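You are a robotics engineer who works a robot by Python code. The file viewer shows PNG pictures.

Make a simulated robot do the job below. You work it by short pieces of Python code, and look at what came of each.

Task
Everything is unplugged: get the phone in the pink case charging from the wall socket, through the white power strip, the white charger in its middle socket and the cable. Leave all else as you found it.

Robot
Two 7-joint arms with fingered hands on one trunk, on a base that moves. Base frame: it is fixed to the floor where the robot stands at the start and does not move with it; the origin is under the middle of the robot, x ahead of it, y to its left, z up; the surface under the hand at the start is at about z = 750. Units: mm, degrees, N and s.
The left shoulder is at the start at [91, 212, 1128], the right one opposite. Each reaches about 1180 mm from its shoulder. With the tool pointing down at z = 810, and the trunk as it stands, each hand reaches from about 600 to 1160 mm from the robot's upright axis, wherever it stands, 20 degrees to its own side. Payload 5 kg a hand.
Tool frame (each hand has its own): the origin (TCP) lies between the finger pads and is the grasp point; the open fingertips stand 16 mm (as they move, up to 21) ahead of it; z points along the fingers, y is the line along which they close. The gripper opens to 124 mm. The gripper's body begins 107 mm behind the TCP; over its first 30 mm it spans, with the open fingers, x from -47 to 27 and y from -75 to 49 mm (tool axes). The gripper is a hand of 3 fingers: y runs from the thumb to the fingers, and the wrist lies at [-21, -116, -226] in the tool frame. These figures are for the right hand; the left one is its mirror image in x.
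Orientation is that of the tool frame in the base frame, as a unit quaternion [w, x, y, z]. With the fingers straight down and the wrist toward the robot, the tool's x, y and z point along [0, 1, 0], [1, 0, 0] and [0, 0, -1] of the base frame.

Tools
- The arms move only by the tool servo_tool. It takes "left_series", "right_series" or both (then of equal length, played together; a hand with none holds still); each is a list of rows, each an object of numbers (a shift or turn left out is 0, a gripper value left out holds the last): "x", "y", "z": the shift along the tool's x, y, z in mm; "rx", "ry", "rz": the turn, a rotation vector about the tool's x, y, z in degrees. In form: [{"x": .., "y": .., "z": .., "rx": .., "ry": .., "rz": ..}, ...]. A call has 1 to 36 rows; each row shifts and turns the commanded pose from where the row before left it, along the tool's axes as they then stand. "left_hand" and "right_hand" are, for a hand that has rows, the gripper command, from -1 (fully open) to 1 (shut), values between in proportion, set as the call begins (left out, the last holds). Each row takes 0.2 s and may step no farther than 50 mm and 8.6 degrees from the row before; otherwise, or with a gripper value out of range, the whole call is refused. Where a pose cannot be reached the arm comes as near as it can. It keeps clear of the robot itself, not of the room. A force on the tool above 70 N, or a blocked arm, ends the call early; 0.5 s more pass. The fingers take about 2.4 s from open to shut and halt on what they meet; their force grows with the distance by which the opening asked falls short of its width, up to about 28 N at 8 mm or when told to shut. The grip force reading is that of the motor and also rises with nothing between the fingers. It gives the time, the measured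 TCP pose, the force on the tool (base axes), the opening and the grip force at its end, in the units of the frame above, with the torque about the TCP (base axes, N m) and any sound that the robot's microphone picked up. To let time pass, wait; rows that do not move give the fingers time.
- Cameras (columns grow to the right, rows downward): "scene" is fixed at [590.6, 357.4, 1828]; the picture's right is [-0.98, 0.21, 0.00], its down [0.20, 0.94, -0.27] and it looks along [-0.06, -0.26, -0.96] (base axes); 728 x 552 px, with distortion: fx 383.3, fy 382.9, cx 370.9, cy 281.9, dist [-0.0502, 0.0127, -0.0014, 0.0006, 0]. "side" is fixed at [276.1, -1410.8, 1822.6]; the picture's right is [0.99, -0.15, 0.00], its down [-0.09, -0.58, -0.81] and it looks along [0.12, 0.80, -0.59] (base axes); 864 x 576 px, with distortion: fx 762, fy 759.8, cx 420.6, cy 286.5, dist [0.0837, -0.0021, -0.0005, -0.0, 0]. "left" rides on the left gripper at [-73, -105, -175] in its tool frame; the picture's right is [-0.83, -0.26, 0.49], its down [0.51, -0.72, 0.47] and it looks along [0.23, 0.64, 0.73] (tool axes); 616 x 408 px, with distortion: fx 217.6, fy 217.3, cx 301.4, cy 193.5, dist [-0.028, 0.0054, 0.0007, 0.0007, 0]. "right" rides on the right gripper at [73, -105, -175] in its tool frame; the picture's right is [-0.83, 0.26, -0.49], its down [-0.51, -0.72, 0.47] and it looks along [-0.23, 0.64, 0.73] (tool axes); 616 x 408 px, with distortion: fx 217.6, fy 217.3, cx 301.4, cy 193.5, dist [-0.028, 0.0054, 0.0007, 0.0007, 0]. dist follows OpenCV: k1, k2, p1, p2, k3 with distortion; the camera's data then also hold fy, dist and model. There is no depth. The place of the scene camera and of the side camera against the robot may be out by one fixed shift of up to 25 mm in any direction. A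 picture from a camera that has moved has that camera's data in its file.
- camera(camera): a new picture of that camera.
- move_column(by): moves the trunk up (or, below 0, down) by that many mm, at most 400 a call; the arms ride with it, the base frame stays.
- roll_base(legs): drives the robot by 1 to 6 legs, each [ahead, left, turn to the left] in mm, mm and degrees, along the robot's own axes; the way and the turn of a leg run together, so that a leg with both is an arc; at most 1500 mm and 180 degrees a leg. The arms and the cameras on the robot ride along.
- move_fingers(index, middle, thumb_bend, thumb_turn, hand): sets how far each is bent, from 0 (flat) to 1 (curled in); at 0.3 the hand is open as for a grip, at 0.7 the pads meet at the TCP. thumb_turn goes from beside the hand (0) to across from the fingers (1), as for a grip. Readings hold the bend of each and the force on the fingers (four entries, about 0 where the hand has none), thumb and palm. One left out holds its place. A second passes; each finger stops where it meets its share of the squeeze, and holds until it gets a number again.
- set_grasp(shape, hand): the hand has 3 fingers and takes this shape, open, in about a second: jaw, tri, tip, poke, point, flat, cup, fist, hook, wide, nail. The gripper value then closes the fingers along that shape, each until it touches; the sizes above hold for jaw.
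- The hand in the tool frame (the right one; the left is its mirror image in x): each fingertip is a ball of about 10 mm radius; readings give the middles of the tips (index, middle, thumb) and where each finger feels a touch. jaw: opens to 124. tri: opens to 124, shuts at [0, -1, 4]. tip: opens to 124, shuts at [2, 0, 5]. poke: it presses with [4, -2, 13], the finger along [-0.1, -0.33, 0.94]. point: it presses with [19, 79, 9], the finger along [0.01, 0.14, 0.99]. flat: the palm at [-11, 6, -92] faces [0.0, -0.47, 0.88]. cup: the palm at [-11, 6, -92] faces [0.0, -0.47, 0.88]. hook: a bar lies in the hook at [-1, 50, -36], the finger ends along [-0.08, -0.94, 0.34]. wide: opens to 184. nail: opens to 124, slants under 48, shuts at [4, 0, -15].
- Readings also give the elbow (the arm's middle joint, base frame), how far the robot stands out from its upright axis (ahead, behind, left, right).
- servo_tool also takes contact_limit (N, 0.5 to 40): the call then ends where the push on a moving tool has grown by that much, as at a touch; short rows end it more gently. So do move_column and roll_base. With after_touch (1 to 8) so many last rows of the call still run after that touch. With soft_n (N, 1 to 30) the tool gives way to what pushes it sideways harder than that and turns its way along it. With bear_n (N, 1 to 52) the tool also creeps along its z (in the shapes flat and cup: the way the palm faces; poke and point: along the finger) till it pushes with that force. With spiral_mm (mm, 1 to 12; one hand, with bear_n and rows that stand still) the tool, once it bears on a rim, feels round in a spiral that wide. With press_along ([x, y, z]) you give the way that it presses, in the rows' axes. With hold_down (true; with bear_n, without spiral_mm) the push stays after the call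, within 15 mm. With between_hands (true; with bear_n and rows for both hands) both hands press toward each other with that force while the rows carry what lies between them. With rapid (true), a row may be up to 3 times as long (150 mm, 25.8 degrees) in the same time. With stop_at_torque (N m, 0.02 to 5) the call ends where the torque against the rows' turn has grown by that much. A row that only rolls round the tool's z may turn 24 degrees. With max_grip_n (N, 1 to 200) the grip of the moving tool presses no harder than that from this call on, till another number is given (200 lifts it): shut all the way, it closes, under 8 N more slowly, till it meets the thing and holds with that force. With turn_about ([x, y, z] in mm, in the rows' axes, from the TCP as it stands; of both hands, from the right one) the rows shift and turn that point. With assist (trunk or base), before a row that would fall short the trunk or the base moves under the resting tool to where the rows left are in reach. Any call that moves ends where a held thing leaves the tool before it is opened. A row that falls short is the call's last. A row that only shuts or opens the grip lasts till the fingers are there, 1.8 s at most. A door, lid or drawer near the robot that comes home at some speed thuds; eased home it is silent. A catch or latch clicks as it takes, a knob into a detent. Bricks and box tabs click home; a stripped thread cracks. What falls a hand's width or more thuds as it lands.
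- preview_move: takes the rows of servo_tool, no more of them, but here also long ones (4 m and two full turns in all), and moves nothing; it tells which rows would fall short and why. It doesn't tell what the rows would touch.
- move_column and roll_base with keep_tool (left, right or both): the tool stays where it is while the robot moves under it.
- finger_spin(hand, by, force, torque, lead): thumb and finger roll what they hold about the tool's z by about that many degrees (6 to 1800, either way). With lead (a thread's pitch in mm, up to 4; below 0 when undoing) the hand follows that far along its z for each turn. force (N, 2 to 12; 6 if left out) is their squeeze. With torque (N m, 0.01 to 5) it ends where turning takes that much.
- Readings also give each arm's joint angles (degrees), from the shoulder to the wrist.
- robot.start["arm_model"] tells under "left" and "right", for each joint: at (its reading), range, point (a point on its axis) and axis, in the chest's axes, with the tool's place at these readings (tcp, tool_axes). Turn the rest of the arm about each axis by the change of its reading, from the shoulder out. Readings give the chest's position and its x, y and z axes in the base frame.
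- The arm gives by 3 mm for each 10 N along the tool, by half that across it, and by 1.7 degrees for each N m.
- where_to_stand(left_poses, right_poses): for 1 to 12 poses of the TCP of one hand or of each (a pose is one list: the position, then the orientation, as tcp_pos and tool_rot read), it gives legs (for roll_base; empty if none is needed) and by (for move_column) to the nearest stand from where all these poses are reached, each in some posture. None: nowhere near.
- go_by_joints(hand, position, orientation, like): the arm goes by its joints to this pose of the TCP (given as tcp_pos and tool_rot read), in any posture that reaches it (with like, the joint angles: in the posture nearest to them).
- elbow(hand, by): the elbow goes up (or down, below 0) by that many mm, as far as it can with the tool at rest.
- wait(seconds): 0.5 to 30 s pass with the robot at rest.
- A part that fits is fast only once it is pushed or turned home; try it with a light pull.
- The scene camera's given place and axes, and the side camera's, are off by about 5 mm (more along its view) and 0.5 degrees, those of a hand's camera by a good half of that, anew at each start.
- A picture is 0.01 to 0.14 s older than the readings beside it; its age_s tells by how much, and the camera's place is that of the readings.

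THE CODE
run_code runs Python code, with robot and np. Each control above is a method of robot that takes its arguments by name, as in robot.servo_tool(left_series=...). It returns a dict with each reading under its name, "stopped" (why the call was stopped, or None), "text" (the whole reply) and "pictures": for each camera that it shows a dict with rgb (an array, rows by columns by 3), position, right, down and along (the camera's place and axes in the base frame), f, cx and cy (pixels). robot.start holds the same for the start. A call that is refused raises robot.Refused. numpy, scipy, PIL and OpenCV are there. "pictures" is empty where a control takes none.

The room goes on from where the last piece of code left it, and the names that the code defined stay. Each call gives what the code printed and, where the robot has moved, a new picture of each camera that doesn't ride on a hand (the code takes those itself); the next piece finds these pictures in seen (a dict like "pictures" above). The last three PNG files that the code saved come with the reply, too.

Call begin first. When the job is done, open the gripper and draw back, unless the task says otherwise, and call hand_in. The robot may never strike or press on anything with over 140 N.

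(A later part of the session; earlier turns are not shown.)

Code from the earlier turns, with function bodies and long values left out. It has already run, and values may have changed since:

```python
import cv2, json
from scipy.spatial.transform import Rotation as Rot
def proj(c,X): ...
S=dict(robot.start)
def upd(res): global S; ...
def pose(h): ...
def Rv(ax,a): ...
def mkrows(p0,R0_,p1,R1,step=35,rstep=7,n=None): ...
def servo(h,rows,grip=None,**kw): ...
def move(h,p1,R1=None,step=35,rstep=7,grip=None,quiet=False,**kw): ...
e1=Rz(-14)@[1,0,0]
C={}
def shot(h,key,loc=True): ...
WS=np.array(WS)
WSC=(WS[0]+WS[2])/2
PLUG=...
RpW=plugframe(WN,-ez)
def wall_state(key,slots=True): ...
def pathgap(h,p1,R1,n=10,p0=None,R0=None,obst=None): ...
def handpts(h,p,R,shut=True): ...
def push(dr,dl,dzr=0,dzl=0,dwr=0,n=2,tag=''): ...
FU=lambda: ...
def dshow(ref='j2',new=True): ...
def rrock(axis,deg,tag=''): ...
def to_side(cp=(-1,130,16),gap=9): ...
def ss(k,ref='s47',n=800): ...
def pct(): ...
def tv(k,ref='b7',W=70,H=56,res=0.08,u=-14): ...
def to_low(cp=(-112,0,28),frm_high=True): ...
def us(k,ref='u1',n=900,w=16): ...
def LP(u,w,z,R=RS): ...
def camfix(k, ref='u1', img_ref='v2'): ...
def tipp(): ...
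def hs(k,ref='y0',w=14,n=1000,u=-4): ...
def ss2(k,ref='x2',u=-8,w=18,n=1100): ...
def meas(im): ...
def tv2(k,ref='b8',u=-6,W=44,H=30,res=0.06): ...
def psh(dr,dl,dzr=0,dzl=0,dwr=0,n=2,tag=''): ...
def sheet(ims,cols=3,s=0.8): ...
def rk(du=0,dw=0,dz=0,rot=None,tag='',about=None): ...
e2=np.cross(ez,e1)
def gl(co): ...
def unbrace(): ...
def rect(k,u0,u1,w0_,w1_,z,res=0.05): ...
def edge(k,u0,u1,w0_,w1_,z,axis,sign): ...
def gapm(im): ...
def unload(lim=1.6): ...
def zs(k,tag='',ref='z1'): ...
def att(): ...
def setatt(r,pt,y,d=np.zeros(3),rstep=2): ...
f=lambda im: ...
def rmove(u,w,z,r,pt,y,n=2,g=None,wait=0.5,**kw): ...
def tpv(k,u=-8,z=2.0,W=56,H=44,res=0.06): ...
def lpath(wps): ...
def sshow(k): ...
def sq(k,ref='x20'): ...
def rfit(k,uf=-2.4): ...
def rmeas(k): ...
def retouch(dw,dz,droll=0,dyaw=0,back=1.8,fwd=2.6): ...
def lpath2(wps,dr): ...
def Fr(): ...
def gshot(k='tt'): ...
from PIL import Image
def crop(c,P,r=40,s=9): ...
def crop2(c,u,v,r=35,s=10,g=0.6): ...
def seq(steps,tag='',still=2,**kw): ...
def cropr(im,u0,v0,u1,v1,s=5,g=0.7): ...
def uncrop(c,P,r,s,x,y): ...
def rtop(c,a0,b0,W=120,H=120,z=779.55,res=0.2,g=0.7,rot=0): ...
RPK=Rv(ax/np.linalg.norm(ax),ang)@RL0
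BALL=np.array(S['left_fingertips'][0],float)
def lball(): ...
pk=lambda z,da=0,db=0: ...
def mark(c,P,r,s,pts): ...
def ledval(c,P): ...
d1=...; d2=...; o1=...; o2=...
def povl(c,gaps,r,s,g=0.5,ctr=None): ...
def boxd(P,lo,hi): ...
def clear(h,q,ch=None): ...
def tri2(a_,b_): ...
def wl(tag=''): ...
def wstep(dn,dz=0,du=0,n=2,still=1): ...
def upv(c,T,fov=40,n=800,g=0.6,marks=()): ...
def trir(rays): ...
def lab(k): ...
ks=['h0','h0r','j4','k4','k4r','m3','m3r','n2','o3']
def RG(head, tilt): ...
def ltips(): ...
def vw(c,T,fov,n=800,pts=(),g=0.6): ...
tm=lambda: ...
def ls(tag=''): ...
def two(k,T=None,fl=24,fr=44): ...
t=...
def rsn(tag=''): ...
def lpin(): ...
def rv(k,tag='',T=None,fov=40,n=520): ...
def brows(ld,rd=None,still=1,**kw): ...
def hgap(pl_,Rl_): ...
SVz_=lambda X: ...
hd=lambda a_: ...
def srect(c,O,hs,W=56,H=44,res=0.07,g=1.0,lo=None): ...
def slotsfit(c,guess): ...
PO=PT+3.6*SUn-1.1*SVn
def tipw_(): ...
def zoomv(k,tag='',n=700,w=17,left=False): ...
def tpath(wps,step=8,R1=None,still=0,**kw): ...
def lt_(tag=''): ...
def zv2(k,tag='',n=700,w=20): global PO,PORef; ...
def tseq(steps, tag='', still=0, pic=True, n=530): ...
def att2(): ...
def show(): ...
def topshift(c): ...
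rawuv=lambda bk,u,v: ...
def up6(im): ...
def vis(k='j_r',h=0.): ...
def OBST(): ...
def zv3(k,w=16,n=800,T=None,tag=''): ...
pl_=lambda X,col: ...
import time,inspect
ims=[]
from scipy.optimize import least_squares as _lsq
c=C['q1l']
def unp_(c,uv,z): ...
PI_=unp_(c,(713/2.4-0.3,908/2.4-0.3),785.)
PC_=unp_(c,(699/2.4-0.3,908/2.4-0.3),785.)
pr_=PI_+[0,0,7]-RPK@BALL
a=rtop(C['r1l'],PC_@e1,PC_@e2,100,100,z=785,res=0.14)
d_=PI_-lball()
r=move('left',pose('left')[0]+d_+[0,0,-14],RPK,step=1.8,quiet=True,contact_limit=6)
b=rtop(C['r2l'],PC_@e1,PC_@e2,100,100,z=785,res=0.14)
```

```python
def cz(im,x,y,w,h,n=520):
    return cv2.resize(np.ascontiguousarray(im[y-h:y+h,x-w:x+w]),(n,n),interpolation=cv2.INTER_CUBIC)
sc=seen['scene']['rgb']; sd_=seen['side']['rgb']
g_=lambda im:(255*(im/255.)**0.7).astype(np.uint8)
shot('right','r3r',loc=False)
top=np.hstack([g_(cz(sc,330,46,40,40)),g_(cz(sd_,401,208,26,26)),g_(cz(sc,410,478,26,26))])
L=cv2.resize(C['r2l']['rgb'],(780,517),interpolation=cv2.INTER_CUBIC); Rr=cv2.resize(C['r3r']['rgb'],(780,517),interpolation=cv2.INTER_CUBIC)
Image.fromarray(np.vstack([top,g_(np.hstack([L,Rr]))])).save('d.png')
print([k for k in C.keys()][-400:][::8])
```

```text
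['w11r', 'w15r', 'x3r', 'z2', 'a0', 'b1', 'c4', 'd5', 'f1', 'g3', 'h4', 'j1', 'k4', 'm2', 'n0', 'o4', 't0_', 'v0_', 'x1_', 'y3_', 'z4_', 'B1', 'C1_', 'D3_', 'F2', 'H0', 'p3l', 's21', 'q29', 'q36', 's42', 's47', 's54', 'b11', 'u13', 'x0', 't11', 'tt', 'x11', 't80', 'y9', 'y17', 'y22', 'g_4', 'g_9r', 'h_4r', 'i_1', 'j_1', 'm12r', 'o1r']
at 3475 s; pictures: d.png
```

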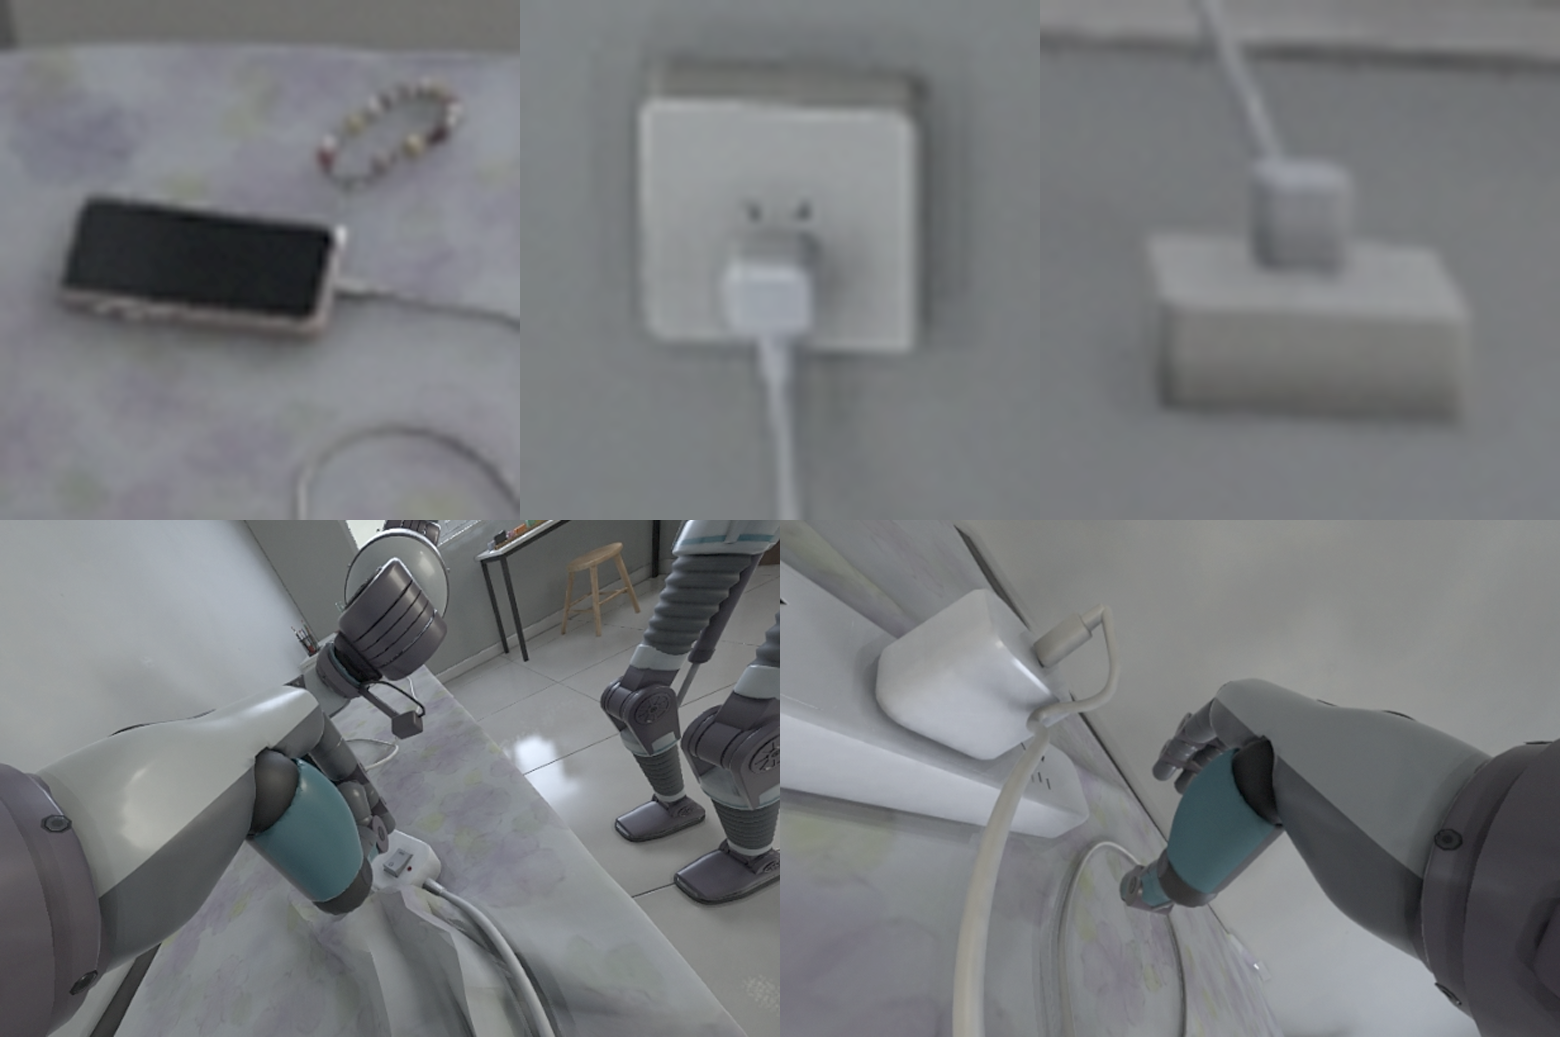

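```python
upd(robot.wait(seconds=1.5))
shot('right','r4r',loc=False); shot('left','r4l',loc=False)
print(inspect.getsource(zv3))
a=zv3('r4r',w=30,n=800,T=PO+np.array([0,0,-32.]))[0]
b=cv2.resize(rtop(C['r4l'],PC_@e1,PC_@e2,100,100,z=785,res=0.14),(800,800))
Image.fromarray(np.hstack([a,b])).save('d.png')
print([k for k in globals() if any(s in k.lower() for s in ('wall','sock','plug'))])
```

```text
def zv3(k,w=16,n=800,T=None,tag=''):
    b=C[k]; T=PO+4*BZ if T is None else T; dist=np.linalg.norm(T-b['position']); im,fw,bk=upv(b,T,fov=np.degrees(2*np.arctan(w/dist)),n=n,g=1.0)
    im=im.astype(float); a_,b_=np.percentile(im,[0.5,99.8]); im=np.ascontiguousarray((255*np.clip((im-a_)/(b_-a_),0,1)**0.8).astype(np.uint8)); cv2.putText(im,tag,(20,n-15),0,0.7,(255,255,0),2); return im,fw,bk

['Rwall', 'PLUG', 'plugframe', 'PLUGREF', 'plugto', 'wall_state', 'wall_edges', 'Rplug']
at 3477 s; pictures: scene, side, d.png
```

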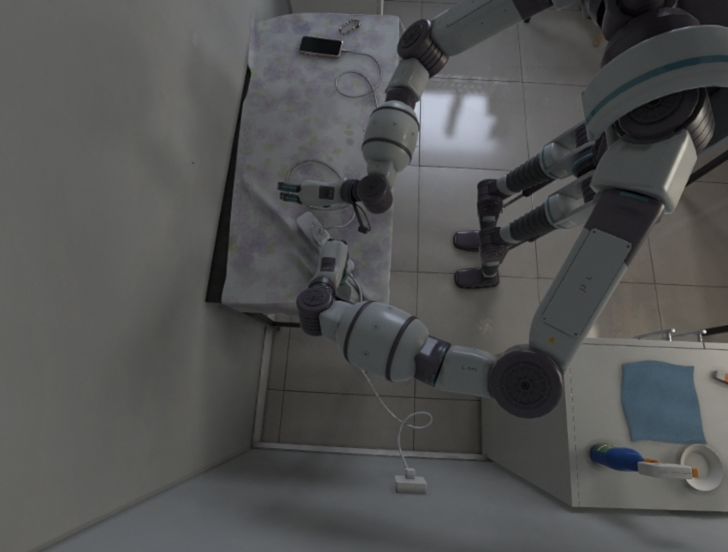

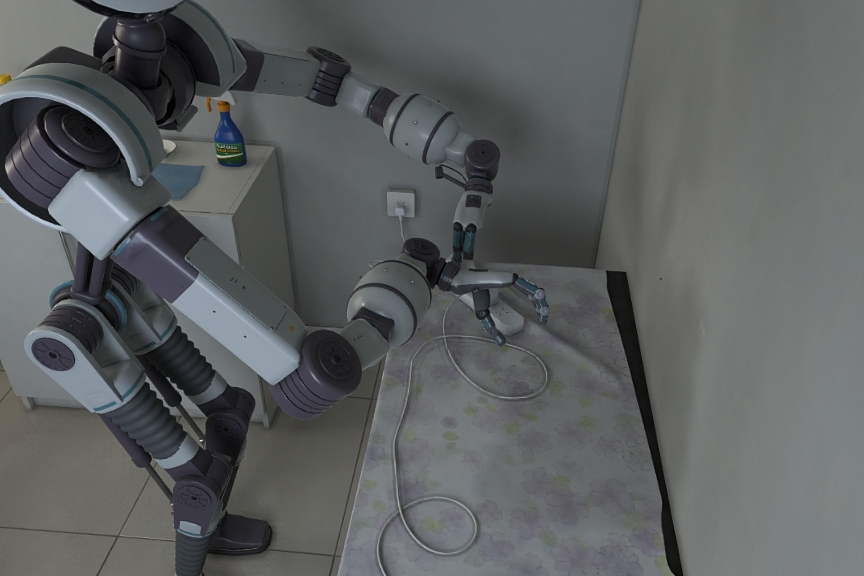

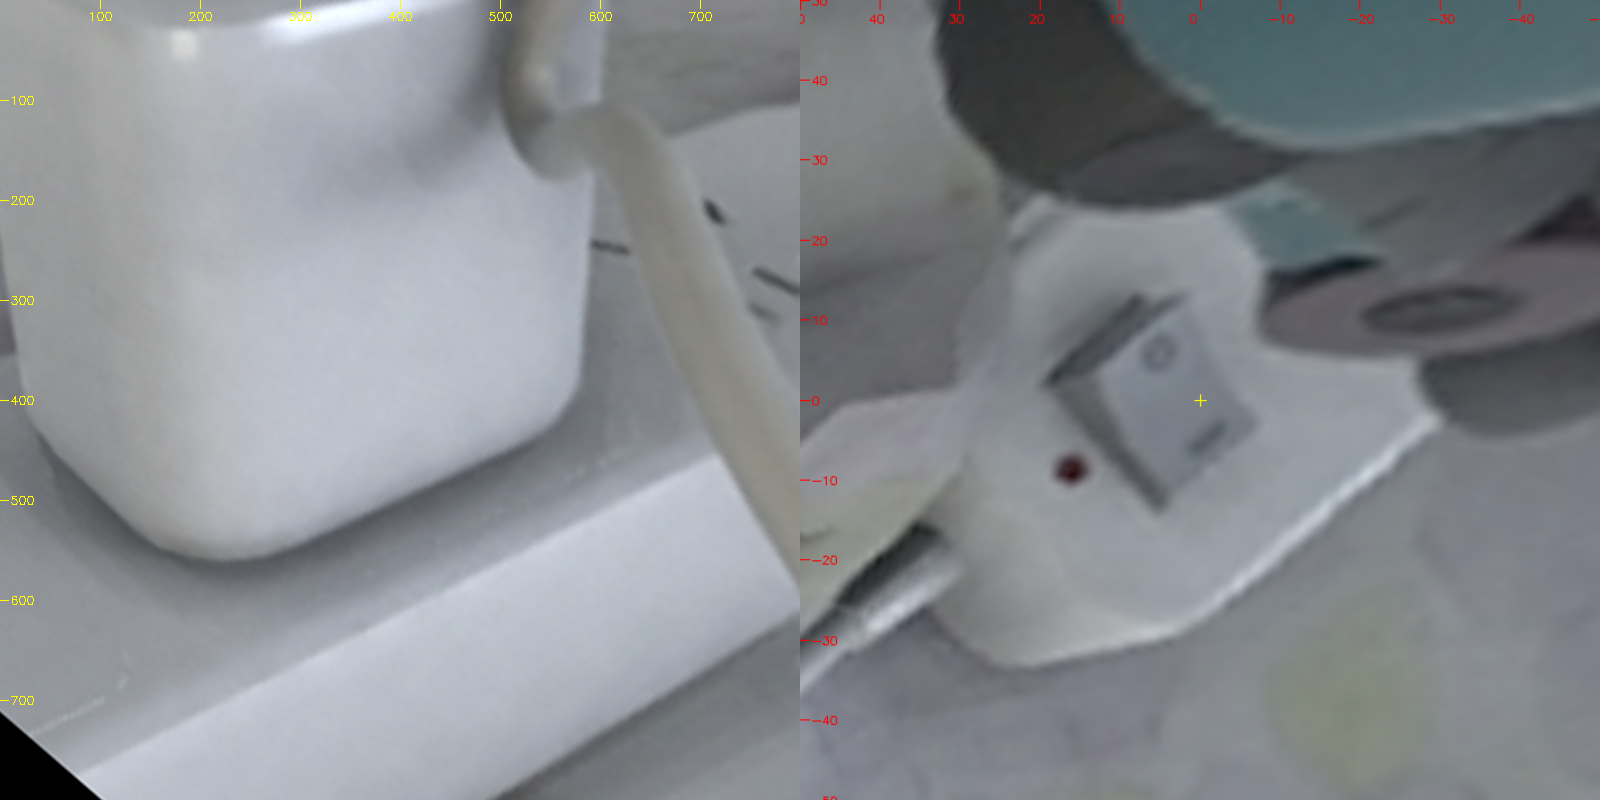

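```python
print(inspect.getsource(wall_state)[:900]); print(PLUG if np.size(PLUG)<20 else type(PLUG))
def ray_(c,uv,fx,cx,cy): 
    d=np.array(c['along'])+(uv[0]-cx)/fx*np.array(c['right'])+(uv[1]-cy)/fx*np.array(c['down']); return np.array(c['position']),d/np.linalg.norm(d)
o1,d1=ray_(seen['scene'],(410,476+3),383,370.9,281.9); o2,d2=ray_(seen['side'],(400,210),761,420.6,286.5)
t=np.linalg.lstsq(np.c_[d1,-d2],o2-o1,rcond=None)[0]; WS=(o1+t[0]*d1+o2+t[1]*d2)/2; print('WS',np.round(WS),np.round([WS@e1,WS@e2]))
ks=[k for k,v in C.items() if isinstance(v,dict) and 'position' in v and np.linalg.norm(np.array(v['position'])-WS)<420 and (WS-np.array(v['position']))@np.array(v['along'])>0]
print(ks[-14:], [int(np.linalg.norm(np.array(C[k]['position'])-WS)) for k in ks[-14:]])
ims=[]
for k in ks[-8:]:
    im=zv3(k,w=70,n=400,T=WS,tag=k)[0]; ims.append(im)
while len(ims)<8: ims.append(ims[-1]*0)
Image.fromarray(np.vstack([np.hstack(ims[:4]),np.hstack(ims[4:])])).save('d.png')
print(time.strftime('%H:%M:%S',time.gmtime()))
```

```text
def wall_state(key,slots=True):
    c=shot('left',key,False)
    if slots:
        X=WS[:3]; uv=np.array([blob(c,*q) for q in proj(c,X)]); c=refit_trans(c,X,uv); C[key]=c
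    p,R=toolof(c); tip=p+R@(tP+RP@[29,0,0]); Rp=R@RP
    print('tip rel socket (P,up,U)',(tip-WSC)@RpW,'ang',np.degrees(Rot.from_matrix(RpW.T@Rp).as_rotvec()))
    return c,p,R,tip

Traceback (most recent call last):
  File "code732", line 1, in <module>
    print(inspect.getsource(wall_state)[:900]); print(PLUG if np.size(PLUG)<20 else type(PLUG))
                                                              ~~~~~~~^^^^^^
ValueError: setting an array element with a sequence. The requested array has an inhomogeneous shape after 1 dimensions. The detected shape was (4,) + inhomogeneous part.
at 3477 s; pictures: none, as the robot has not moved
```

```python
print('WSC',np.round(WSC),np.round([WSC@e1,WSC@e2]),np.round(RpW,2))
ks=[k for k,v in C.items() if isinstance(v,dict) and 'position' in v and np.linalg.norm(np.array(v['position'])-WSC)<420 and (WSC-np.array(v['position']))@np.array(v['along'])>0]
print(ks[-14:], [int(np.linalg.norm(np.array(C[k]['position'])-WSC)) for k in ks[-14:]])
ims=[]
for k in ks[-8:]:
    im=zv3(k,w=60,n=400,T=WSC,tag=k)[0]; ims.append(im)
while len(ims)<8: ims.append(ims[-1]*0)
Image.fromarray(np.vstack([np.hstack(ims[:4]),np.hstack(ims[4:])])).save('d.png')
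```

```text
WSC [525. 630. 620.] [357. 738.] [[ 0.26 -0.    0.97]
 [ 0.97  0.   -0.26]
 [ 0.    1.    0.  ]]
['W10', 'W11', 'W12', 'W13', 'W14', 'W15', 'W16', 'W17', 'W18', 'W19', 'y1', 'y3', 'y4', 'y7'] [252, 250, 239, 264, 269, 252, 292, 280, 303, 297, 276, 270, 236, 270]
at 3477 s; pictures: d.png
```

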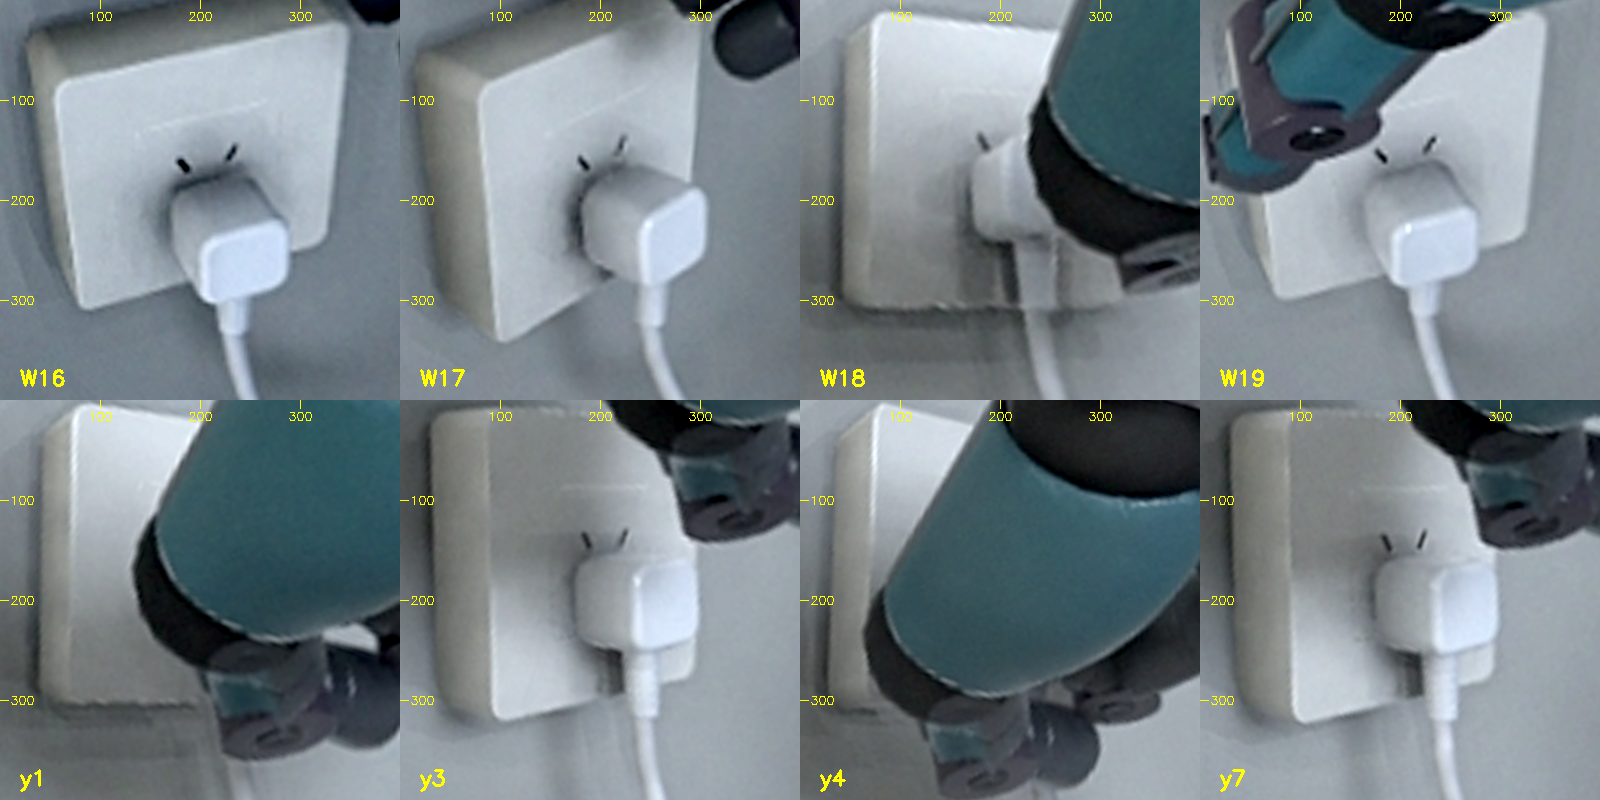

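```python
pL,RL=pose('left'); 
move('left',pL+[0,0,50],RL,step=25,quiet=True)
move('left',pL+[0,0,130]+70*e2,RL,step=45,quiet=True)
pR,RR=pose('right')
r=move('right',pR+[0,0,40],RR,step=14,quiet=True); print(r['stopped'],np.round(S['right_ft_force'],1))
shot('right','s1r',loc=False)
r=move('right',pR+[0,0,150]-40*e2,RR,step=40,quiet=True); print(r['stopped'],np.round(S['right_ft_force'],1),[l for l in r['text'].split('\n') if 'heard' in l])
shot('right','s2r',loc=False); shot('left','s2l',loc=False)
f_=lambda k:g_(cv2.resize(C[k]['rgb'],(800,530),interpolation=cv2.INTER_CUBIC))
Image.fromarray(np.vstack([np.hstack([f_('s1r'),f_('s2r')]),np.hstack([f_('s2l'),cv2.resize(rtop(C['s2l'],PC_@e1,PC_@e2,160,106,z=785,res=0.2),(800,530))])])).save('d.png')
```

```text
None [ 0.2  0.1 -0.3]
None [-0.3 -0.6  0.8] []
at 3481 s; pictures: scene, side, d.png
```

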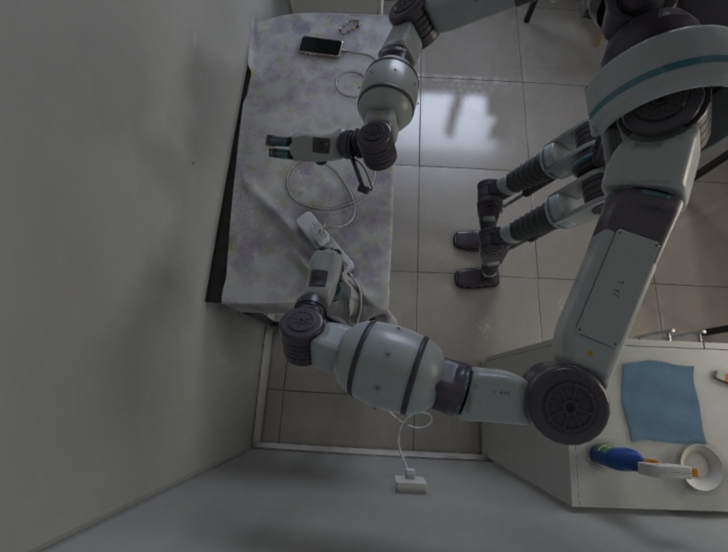

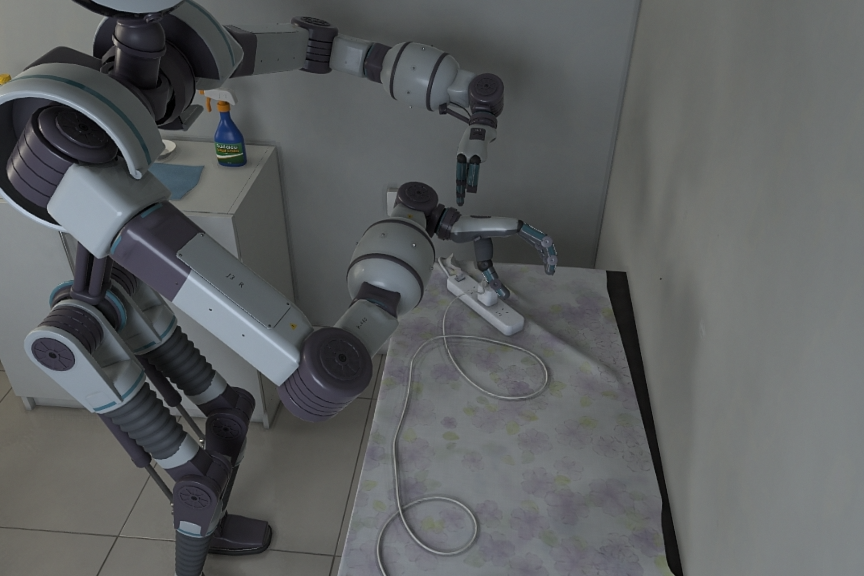

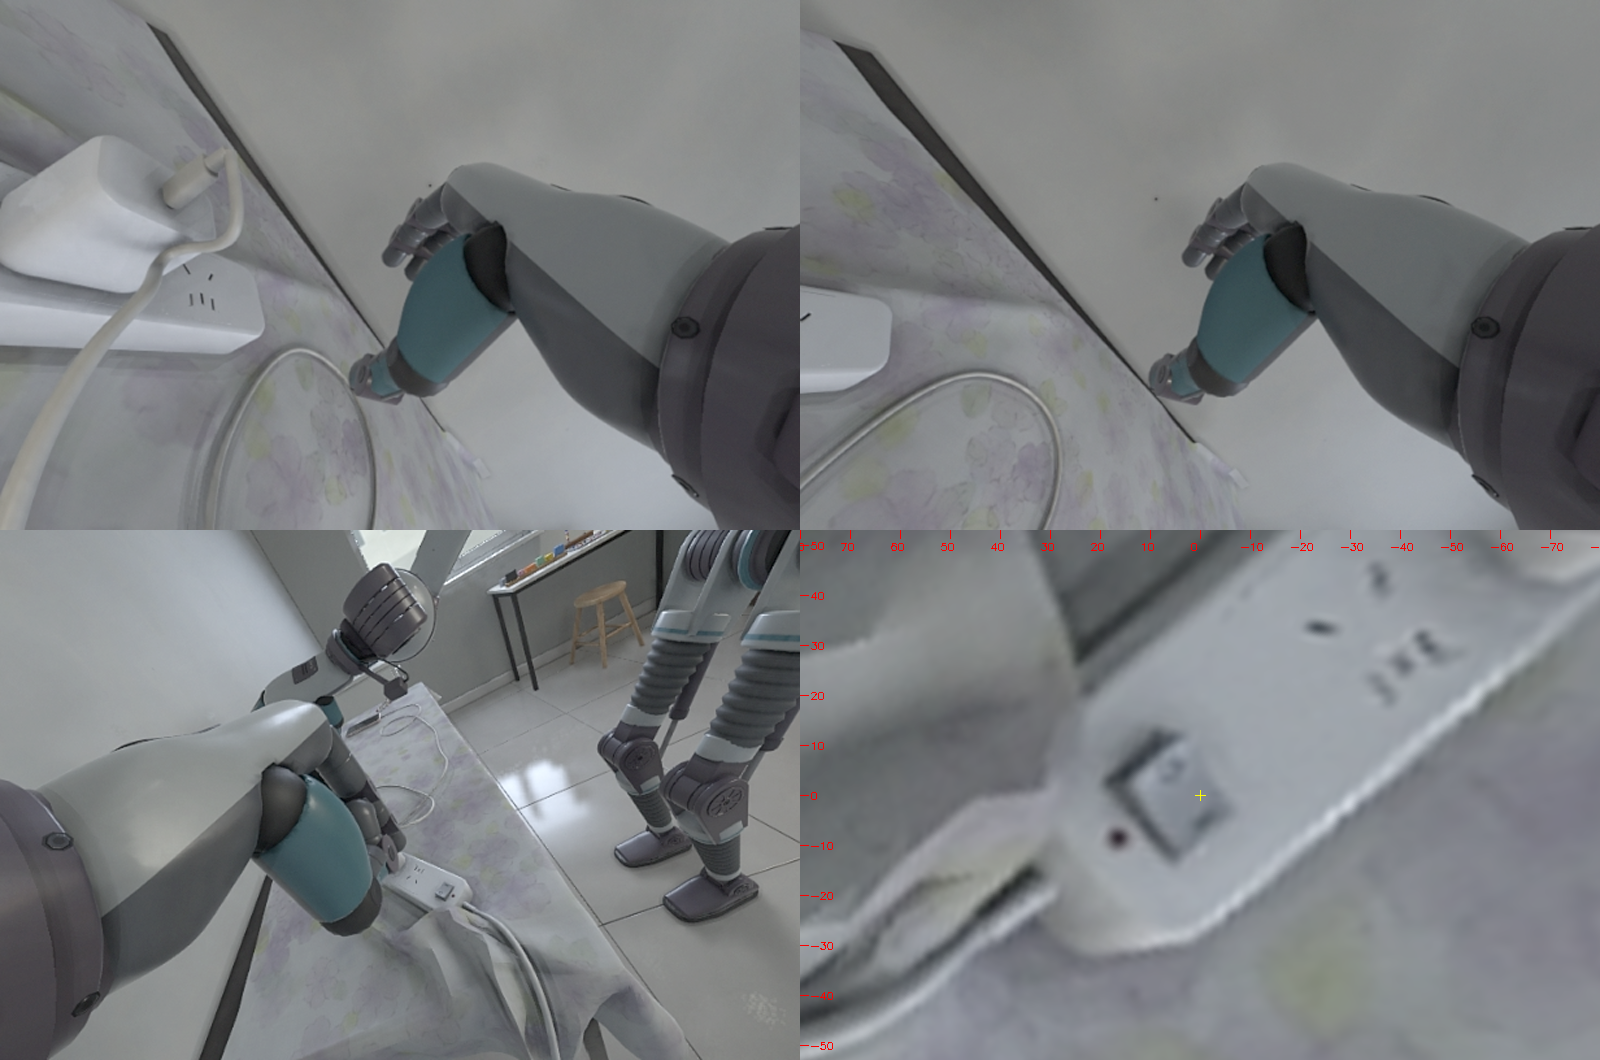

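```python
s0=robot.start['pictures']
A=rtop(s0['scene'],640,-170,1100,640,z=750,res=0.72); B=rtop(seen['scene'],640,-170,1100,640,z=750,res=0.72)
Image.fromarray(np.vstack([A,B])).save('d.png')
cr=lambda im:g_(cv2.resize(im[220:576,330:700],(790,760),interpolation=cv2.INTER_CUBIC))
Image.fromarray(np.hstack([cr(s0['side']['rgb']),cr(seen['side']['rgb'])])).save('e.png')
```

```text
at 3481 s; pictures: d.png, e.png
```

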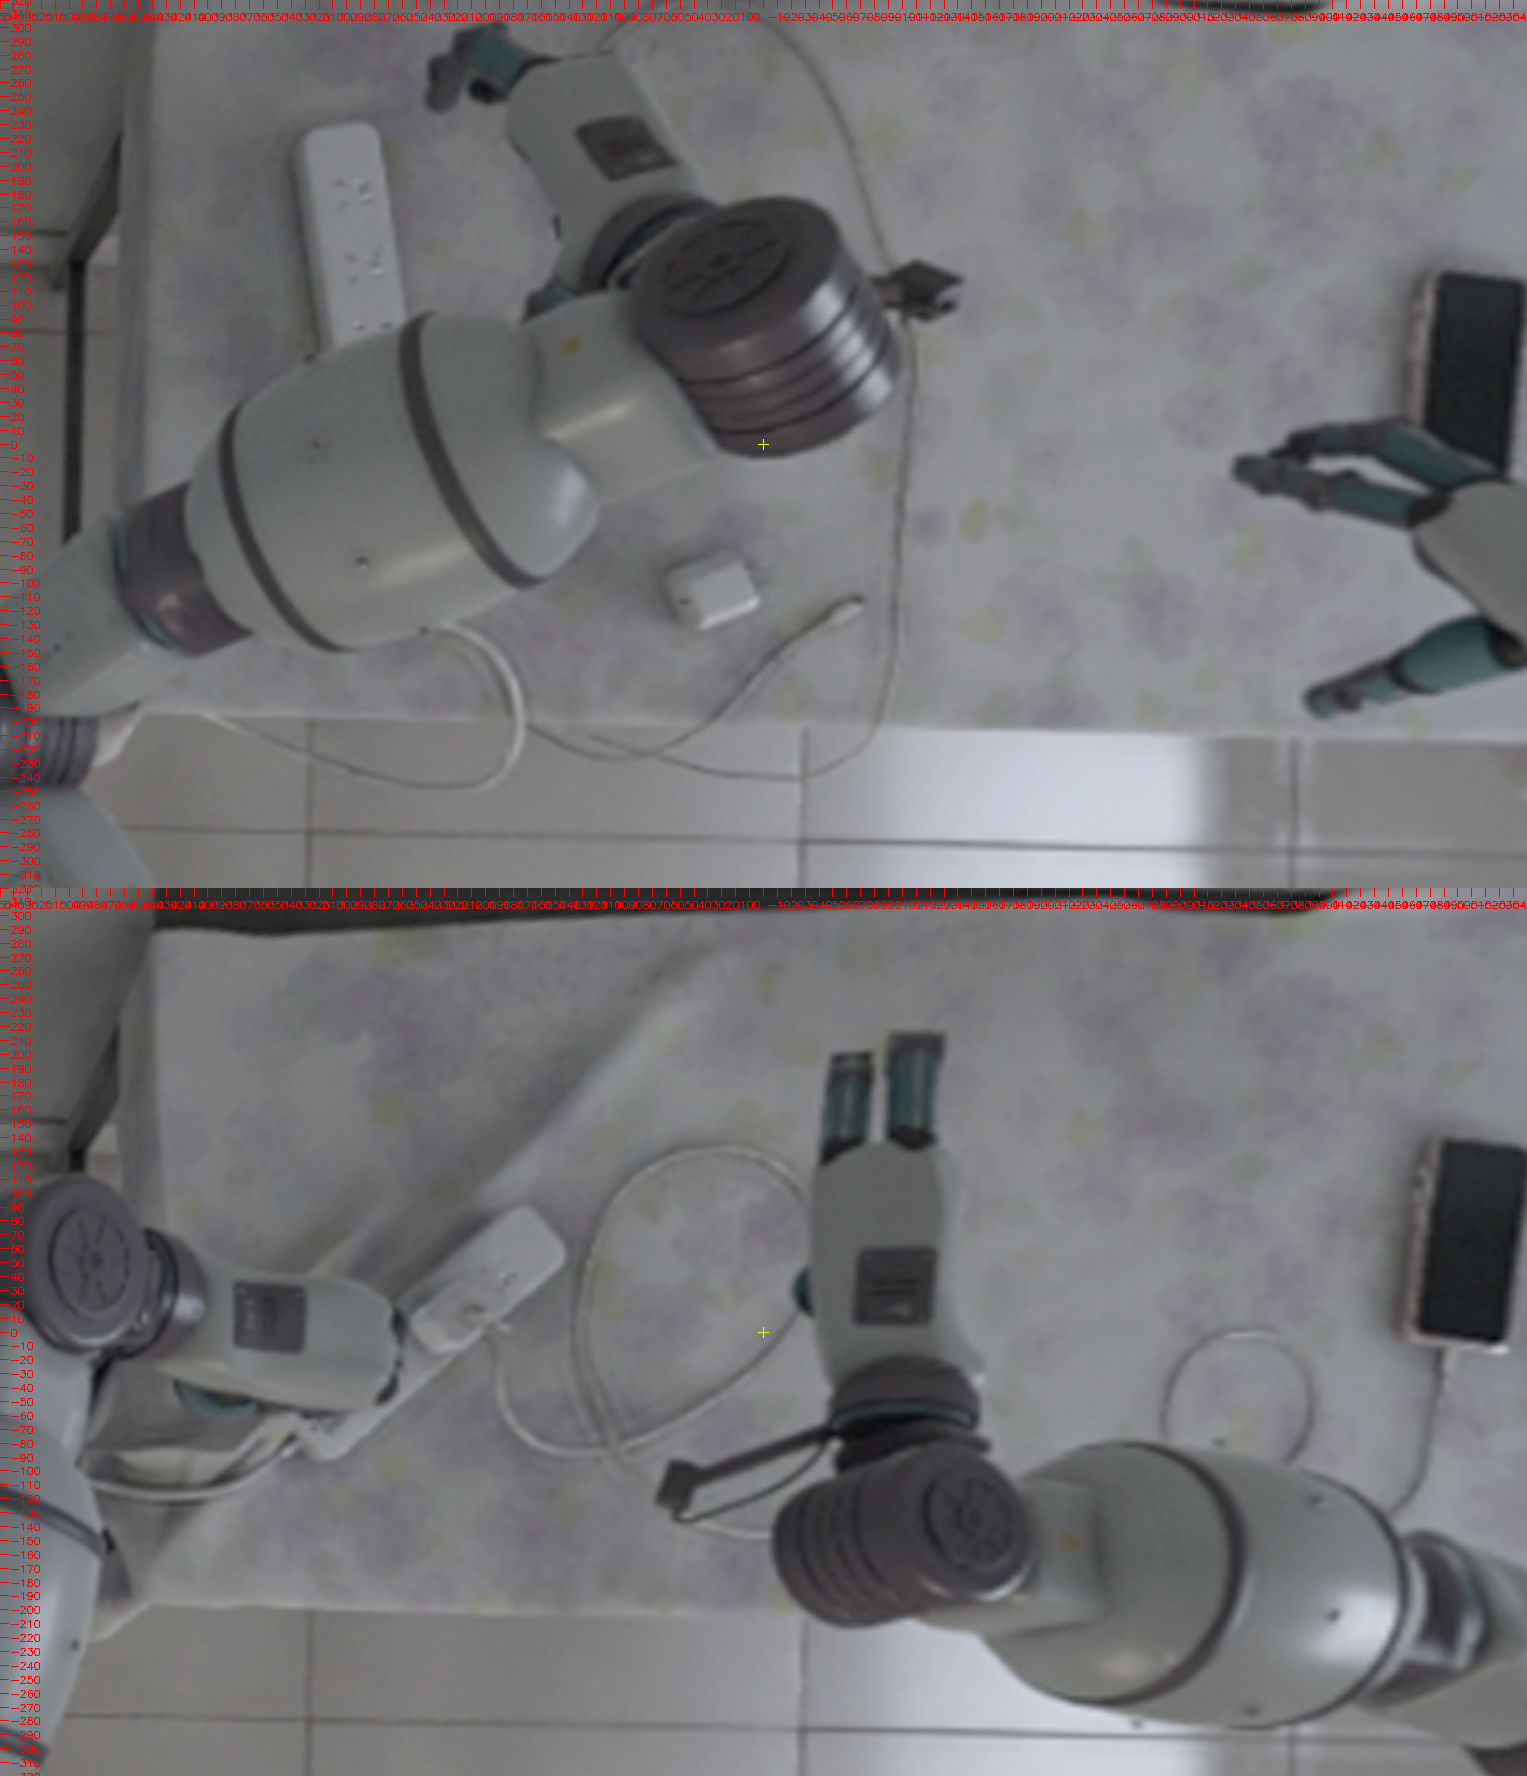

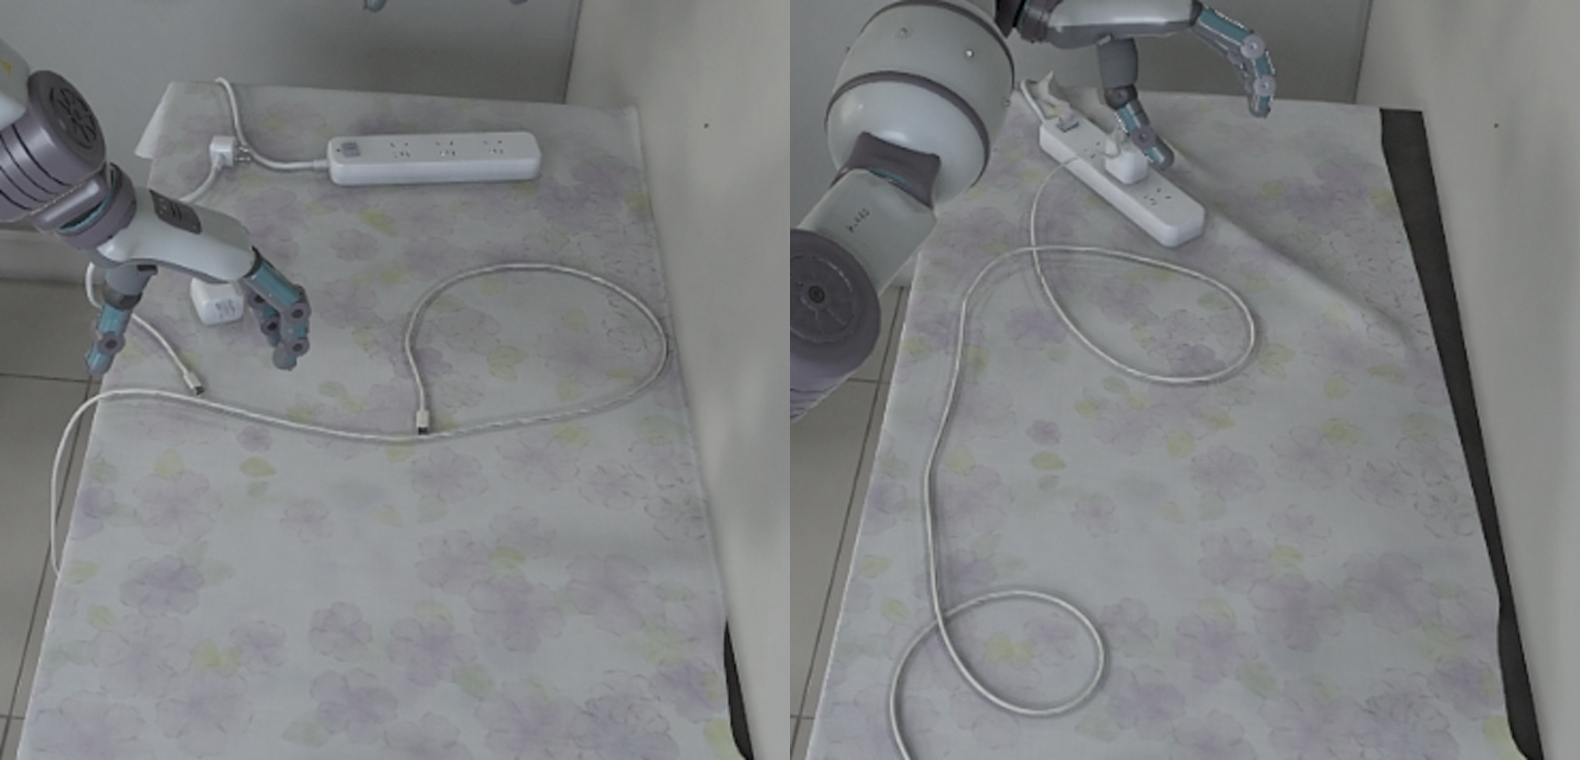

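```python
P0_=835*e1+190*e2+np.array([0,0,775.])-RPK@BALL
P1_=P0_+60*e1+12*e2
pathgap('left',P0_+[0,0,90],RPK); pathgap('left',P1_,RPK,p0=P0_,R0=RPK)
Pq,rq=handpts('left',P1_,RPK); amax=(Pq@e1+rq).max(); print('amax',amax)
if amax>962: P0_=P0_-(amax-962)*e1; P1_=P1_-(amax-962)*e1
move('left',P0_+[0,0,110],RPK,step=48,quiet=True)
move('left',P0_,RPK,step=38,quiet=True); print(np.round(lball()),np.round(S['left_ft_force'],1))
r=move('left',P0_+[0,0,-22],RPK,step=4,quiet=True,contact_limit=3); print(r['stopped'],np.round(lball(),1),np.round(S['left_ft_force'],1))
```

```text
path gap 134 zmin 846 amax 928 rot 0
path gap 186 zmin 756 amax 988 rot 0
amax 988.215779307031
[819.  -6. 886.] [-0.1  0.2 -1. ]
None [819.5  -6.7 882.5] [ 1.  -0.5  0.4]
at 3484 s; pictures: scene, side
```

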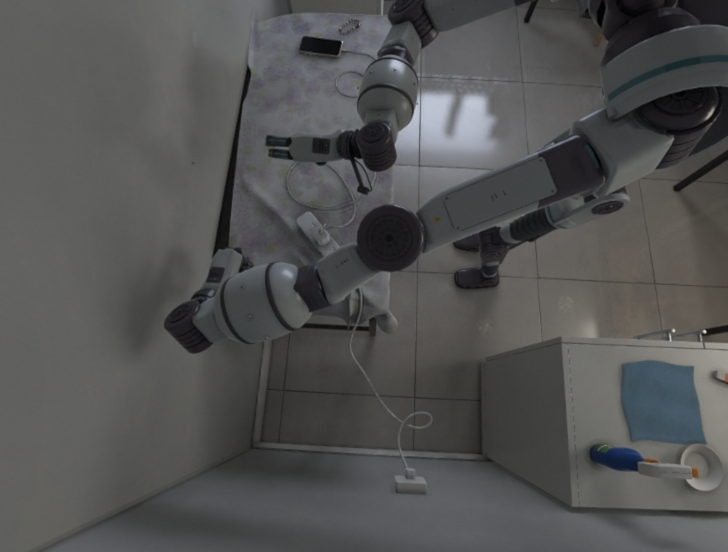

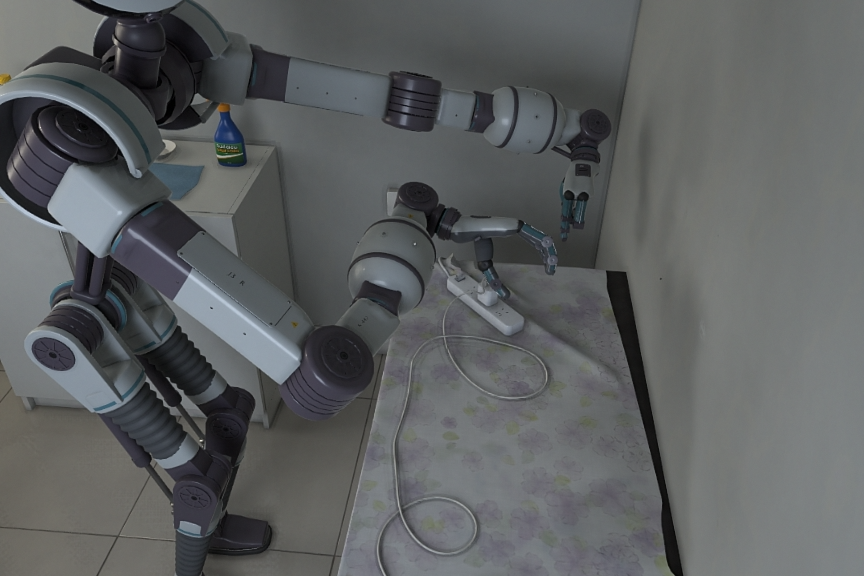

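```python
RT_=Rv(e2,-25)@RPK
P0_=750*e1+185*e2+np.array([0,0,775.])-RT_@BALL; P1_=P0_+60*e1+12*e2
p,R=pose('left')
rows=mkrows(p,R,P0_+[0,0,100],RT_,45,8)+mkrows(P0_+[0,0,100],RT_,P0_+[0,0,-18],RT_,45,8)+mkrows(P0_+[0,0,-18],RT_,P1_+[0,0,-18],RT_,45,8)
tx=robot.preview_move(left_series=rows)['text']; print(tx[:500])
pathgap('left',P0_+[0,0,100],RT_); pathgap('left',P1_,RT_,p0=P0_,R0=RT_)
move('left',P0_+[0,0,110],RT_,step=40,rstep=8,quiet=True); print(np.round(lball()),np.round(pose('left')[0]-P0_))
move('left',P0_,RT_,step=38,quiet=True); print(np.round(lball()),np.round(S['left_ft_force'],1),np.round(pose('left')[0]-P0_))
if np.linalg.norm(pose('left')[0]-P0_)<8:
    r=move('left',P0_+[0,0,-22],RT_,step=4,quiet=True,contact_limit=3); print(r['stopped'],np.round(lball(),1),np.round(S['left_ft_force'],1))
```

```text
every row is in reach
left fingertips at the last pose, as now bent (base frame): [[832.0, -4.0, 757.0], [837.0, 20.0, 815.0], [819.0, 24.0, 802.0]]
path gap 139 zmin 857 amax 890 rot 25
path gap 103 zmin 757 amax 834 rot 0
[770.  -2. 885.] [ -2.  -1. 111.]
[773.  -2. 773.] [-0.3 -1.3  0.6] [ 1. -0. -1.]
stopped in row 6 (left hand): the force on the tool changed by as much as was asked; the commanded pose now lies on the row's line, as far along as the tool got [771.4  -2.5 761. ] [0.2 0.  1. ]
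at 3489 s; pictures: scene, side
```

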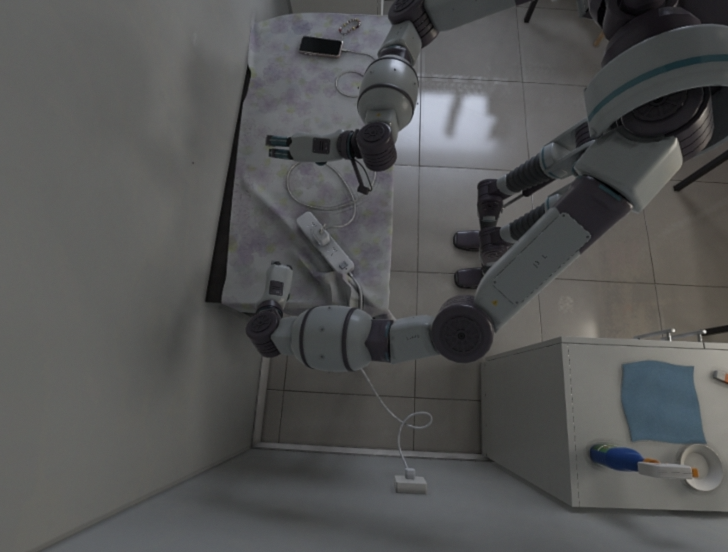

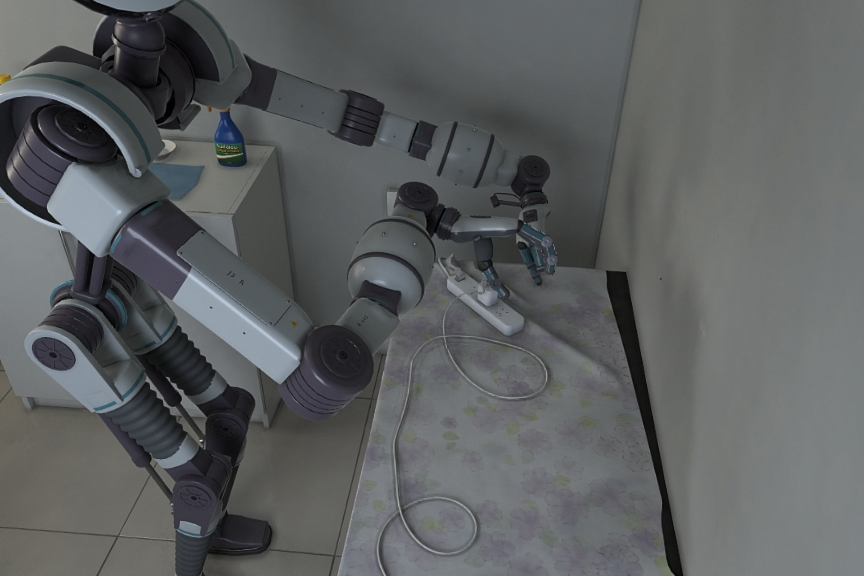

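```python
p,R=pose('left')
move('left',p+[0,0,-2.5],RT_,step=3,quiet=True); print(np.round(S['left_ft_force'],1))
rows=mkrows(p,RT_,p+50*e1+8*e2,RT_,8,8)
r=servo('left',rows); print(r['stopped'],np.round(lball(),1),np.round(S['left_ft_force'],1),[l for l in r['text'].split('\n') if 'heard' in l])
shot('left','t1l',loc=False)
Image.fromarray(g_(cv2.resize(C['t1l']['rgb'],None,fx=2,fy=2,interpolation=cv2.INTER_CUBIC))).save('d.png')
```

```text
[-0.1  0.9  4.4]
None [821.3  -5.4 759.2] [-1.5 -1.   3.7] []
at 3492 s; pictures: scene, side, d.png
```

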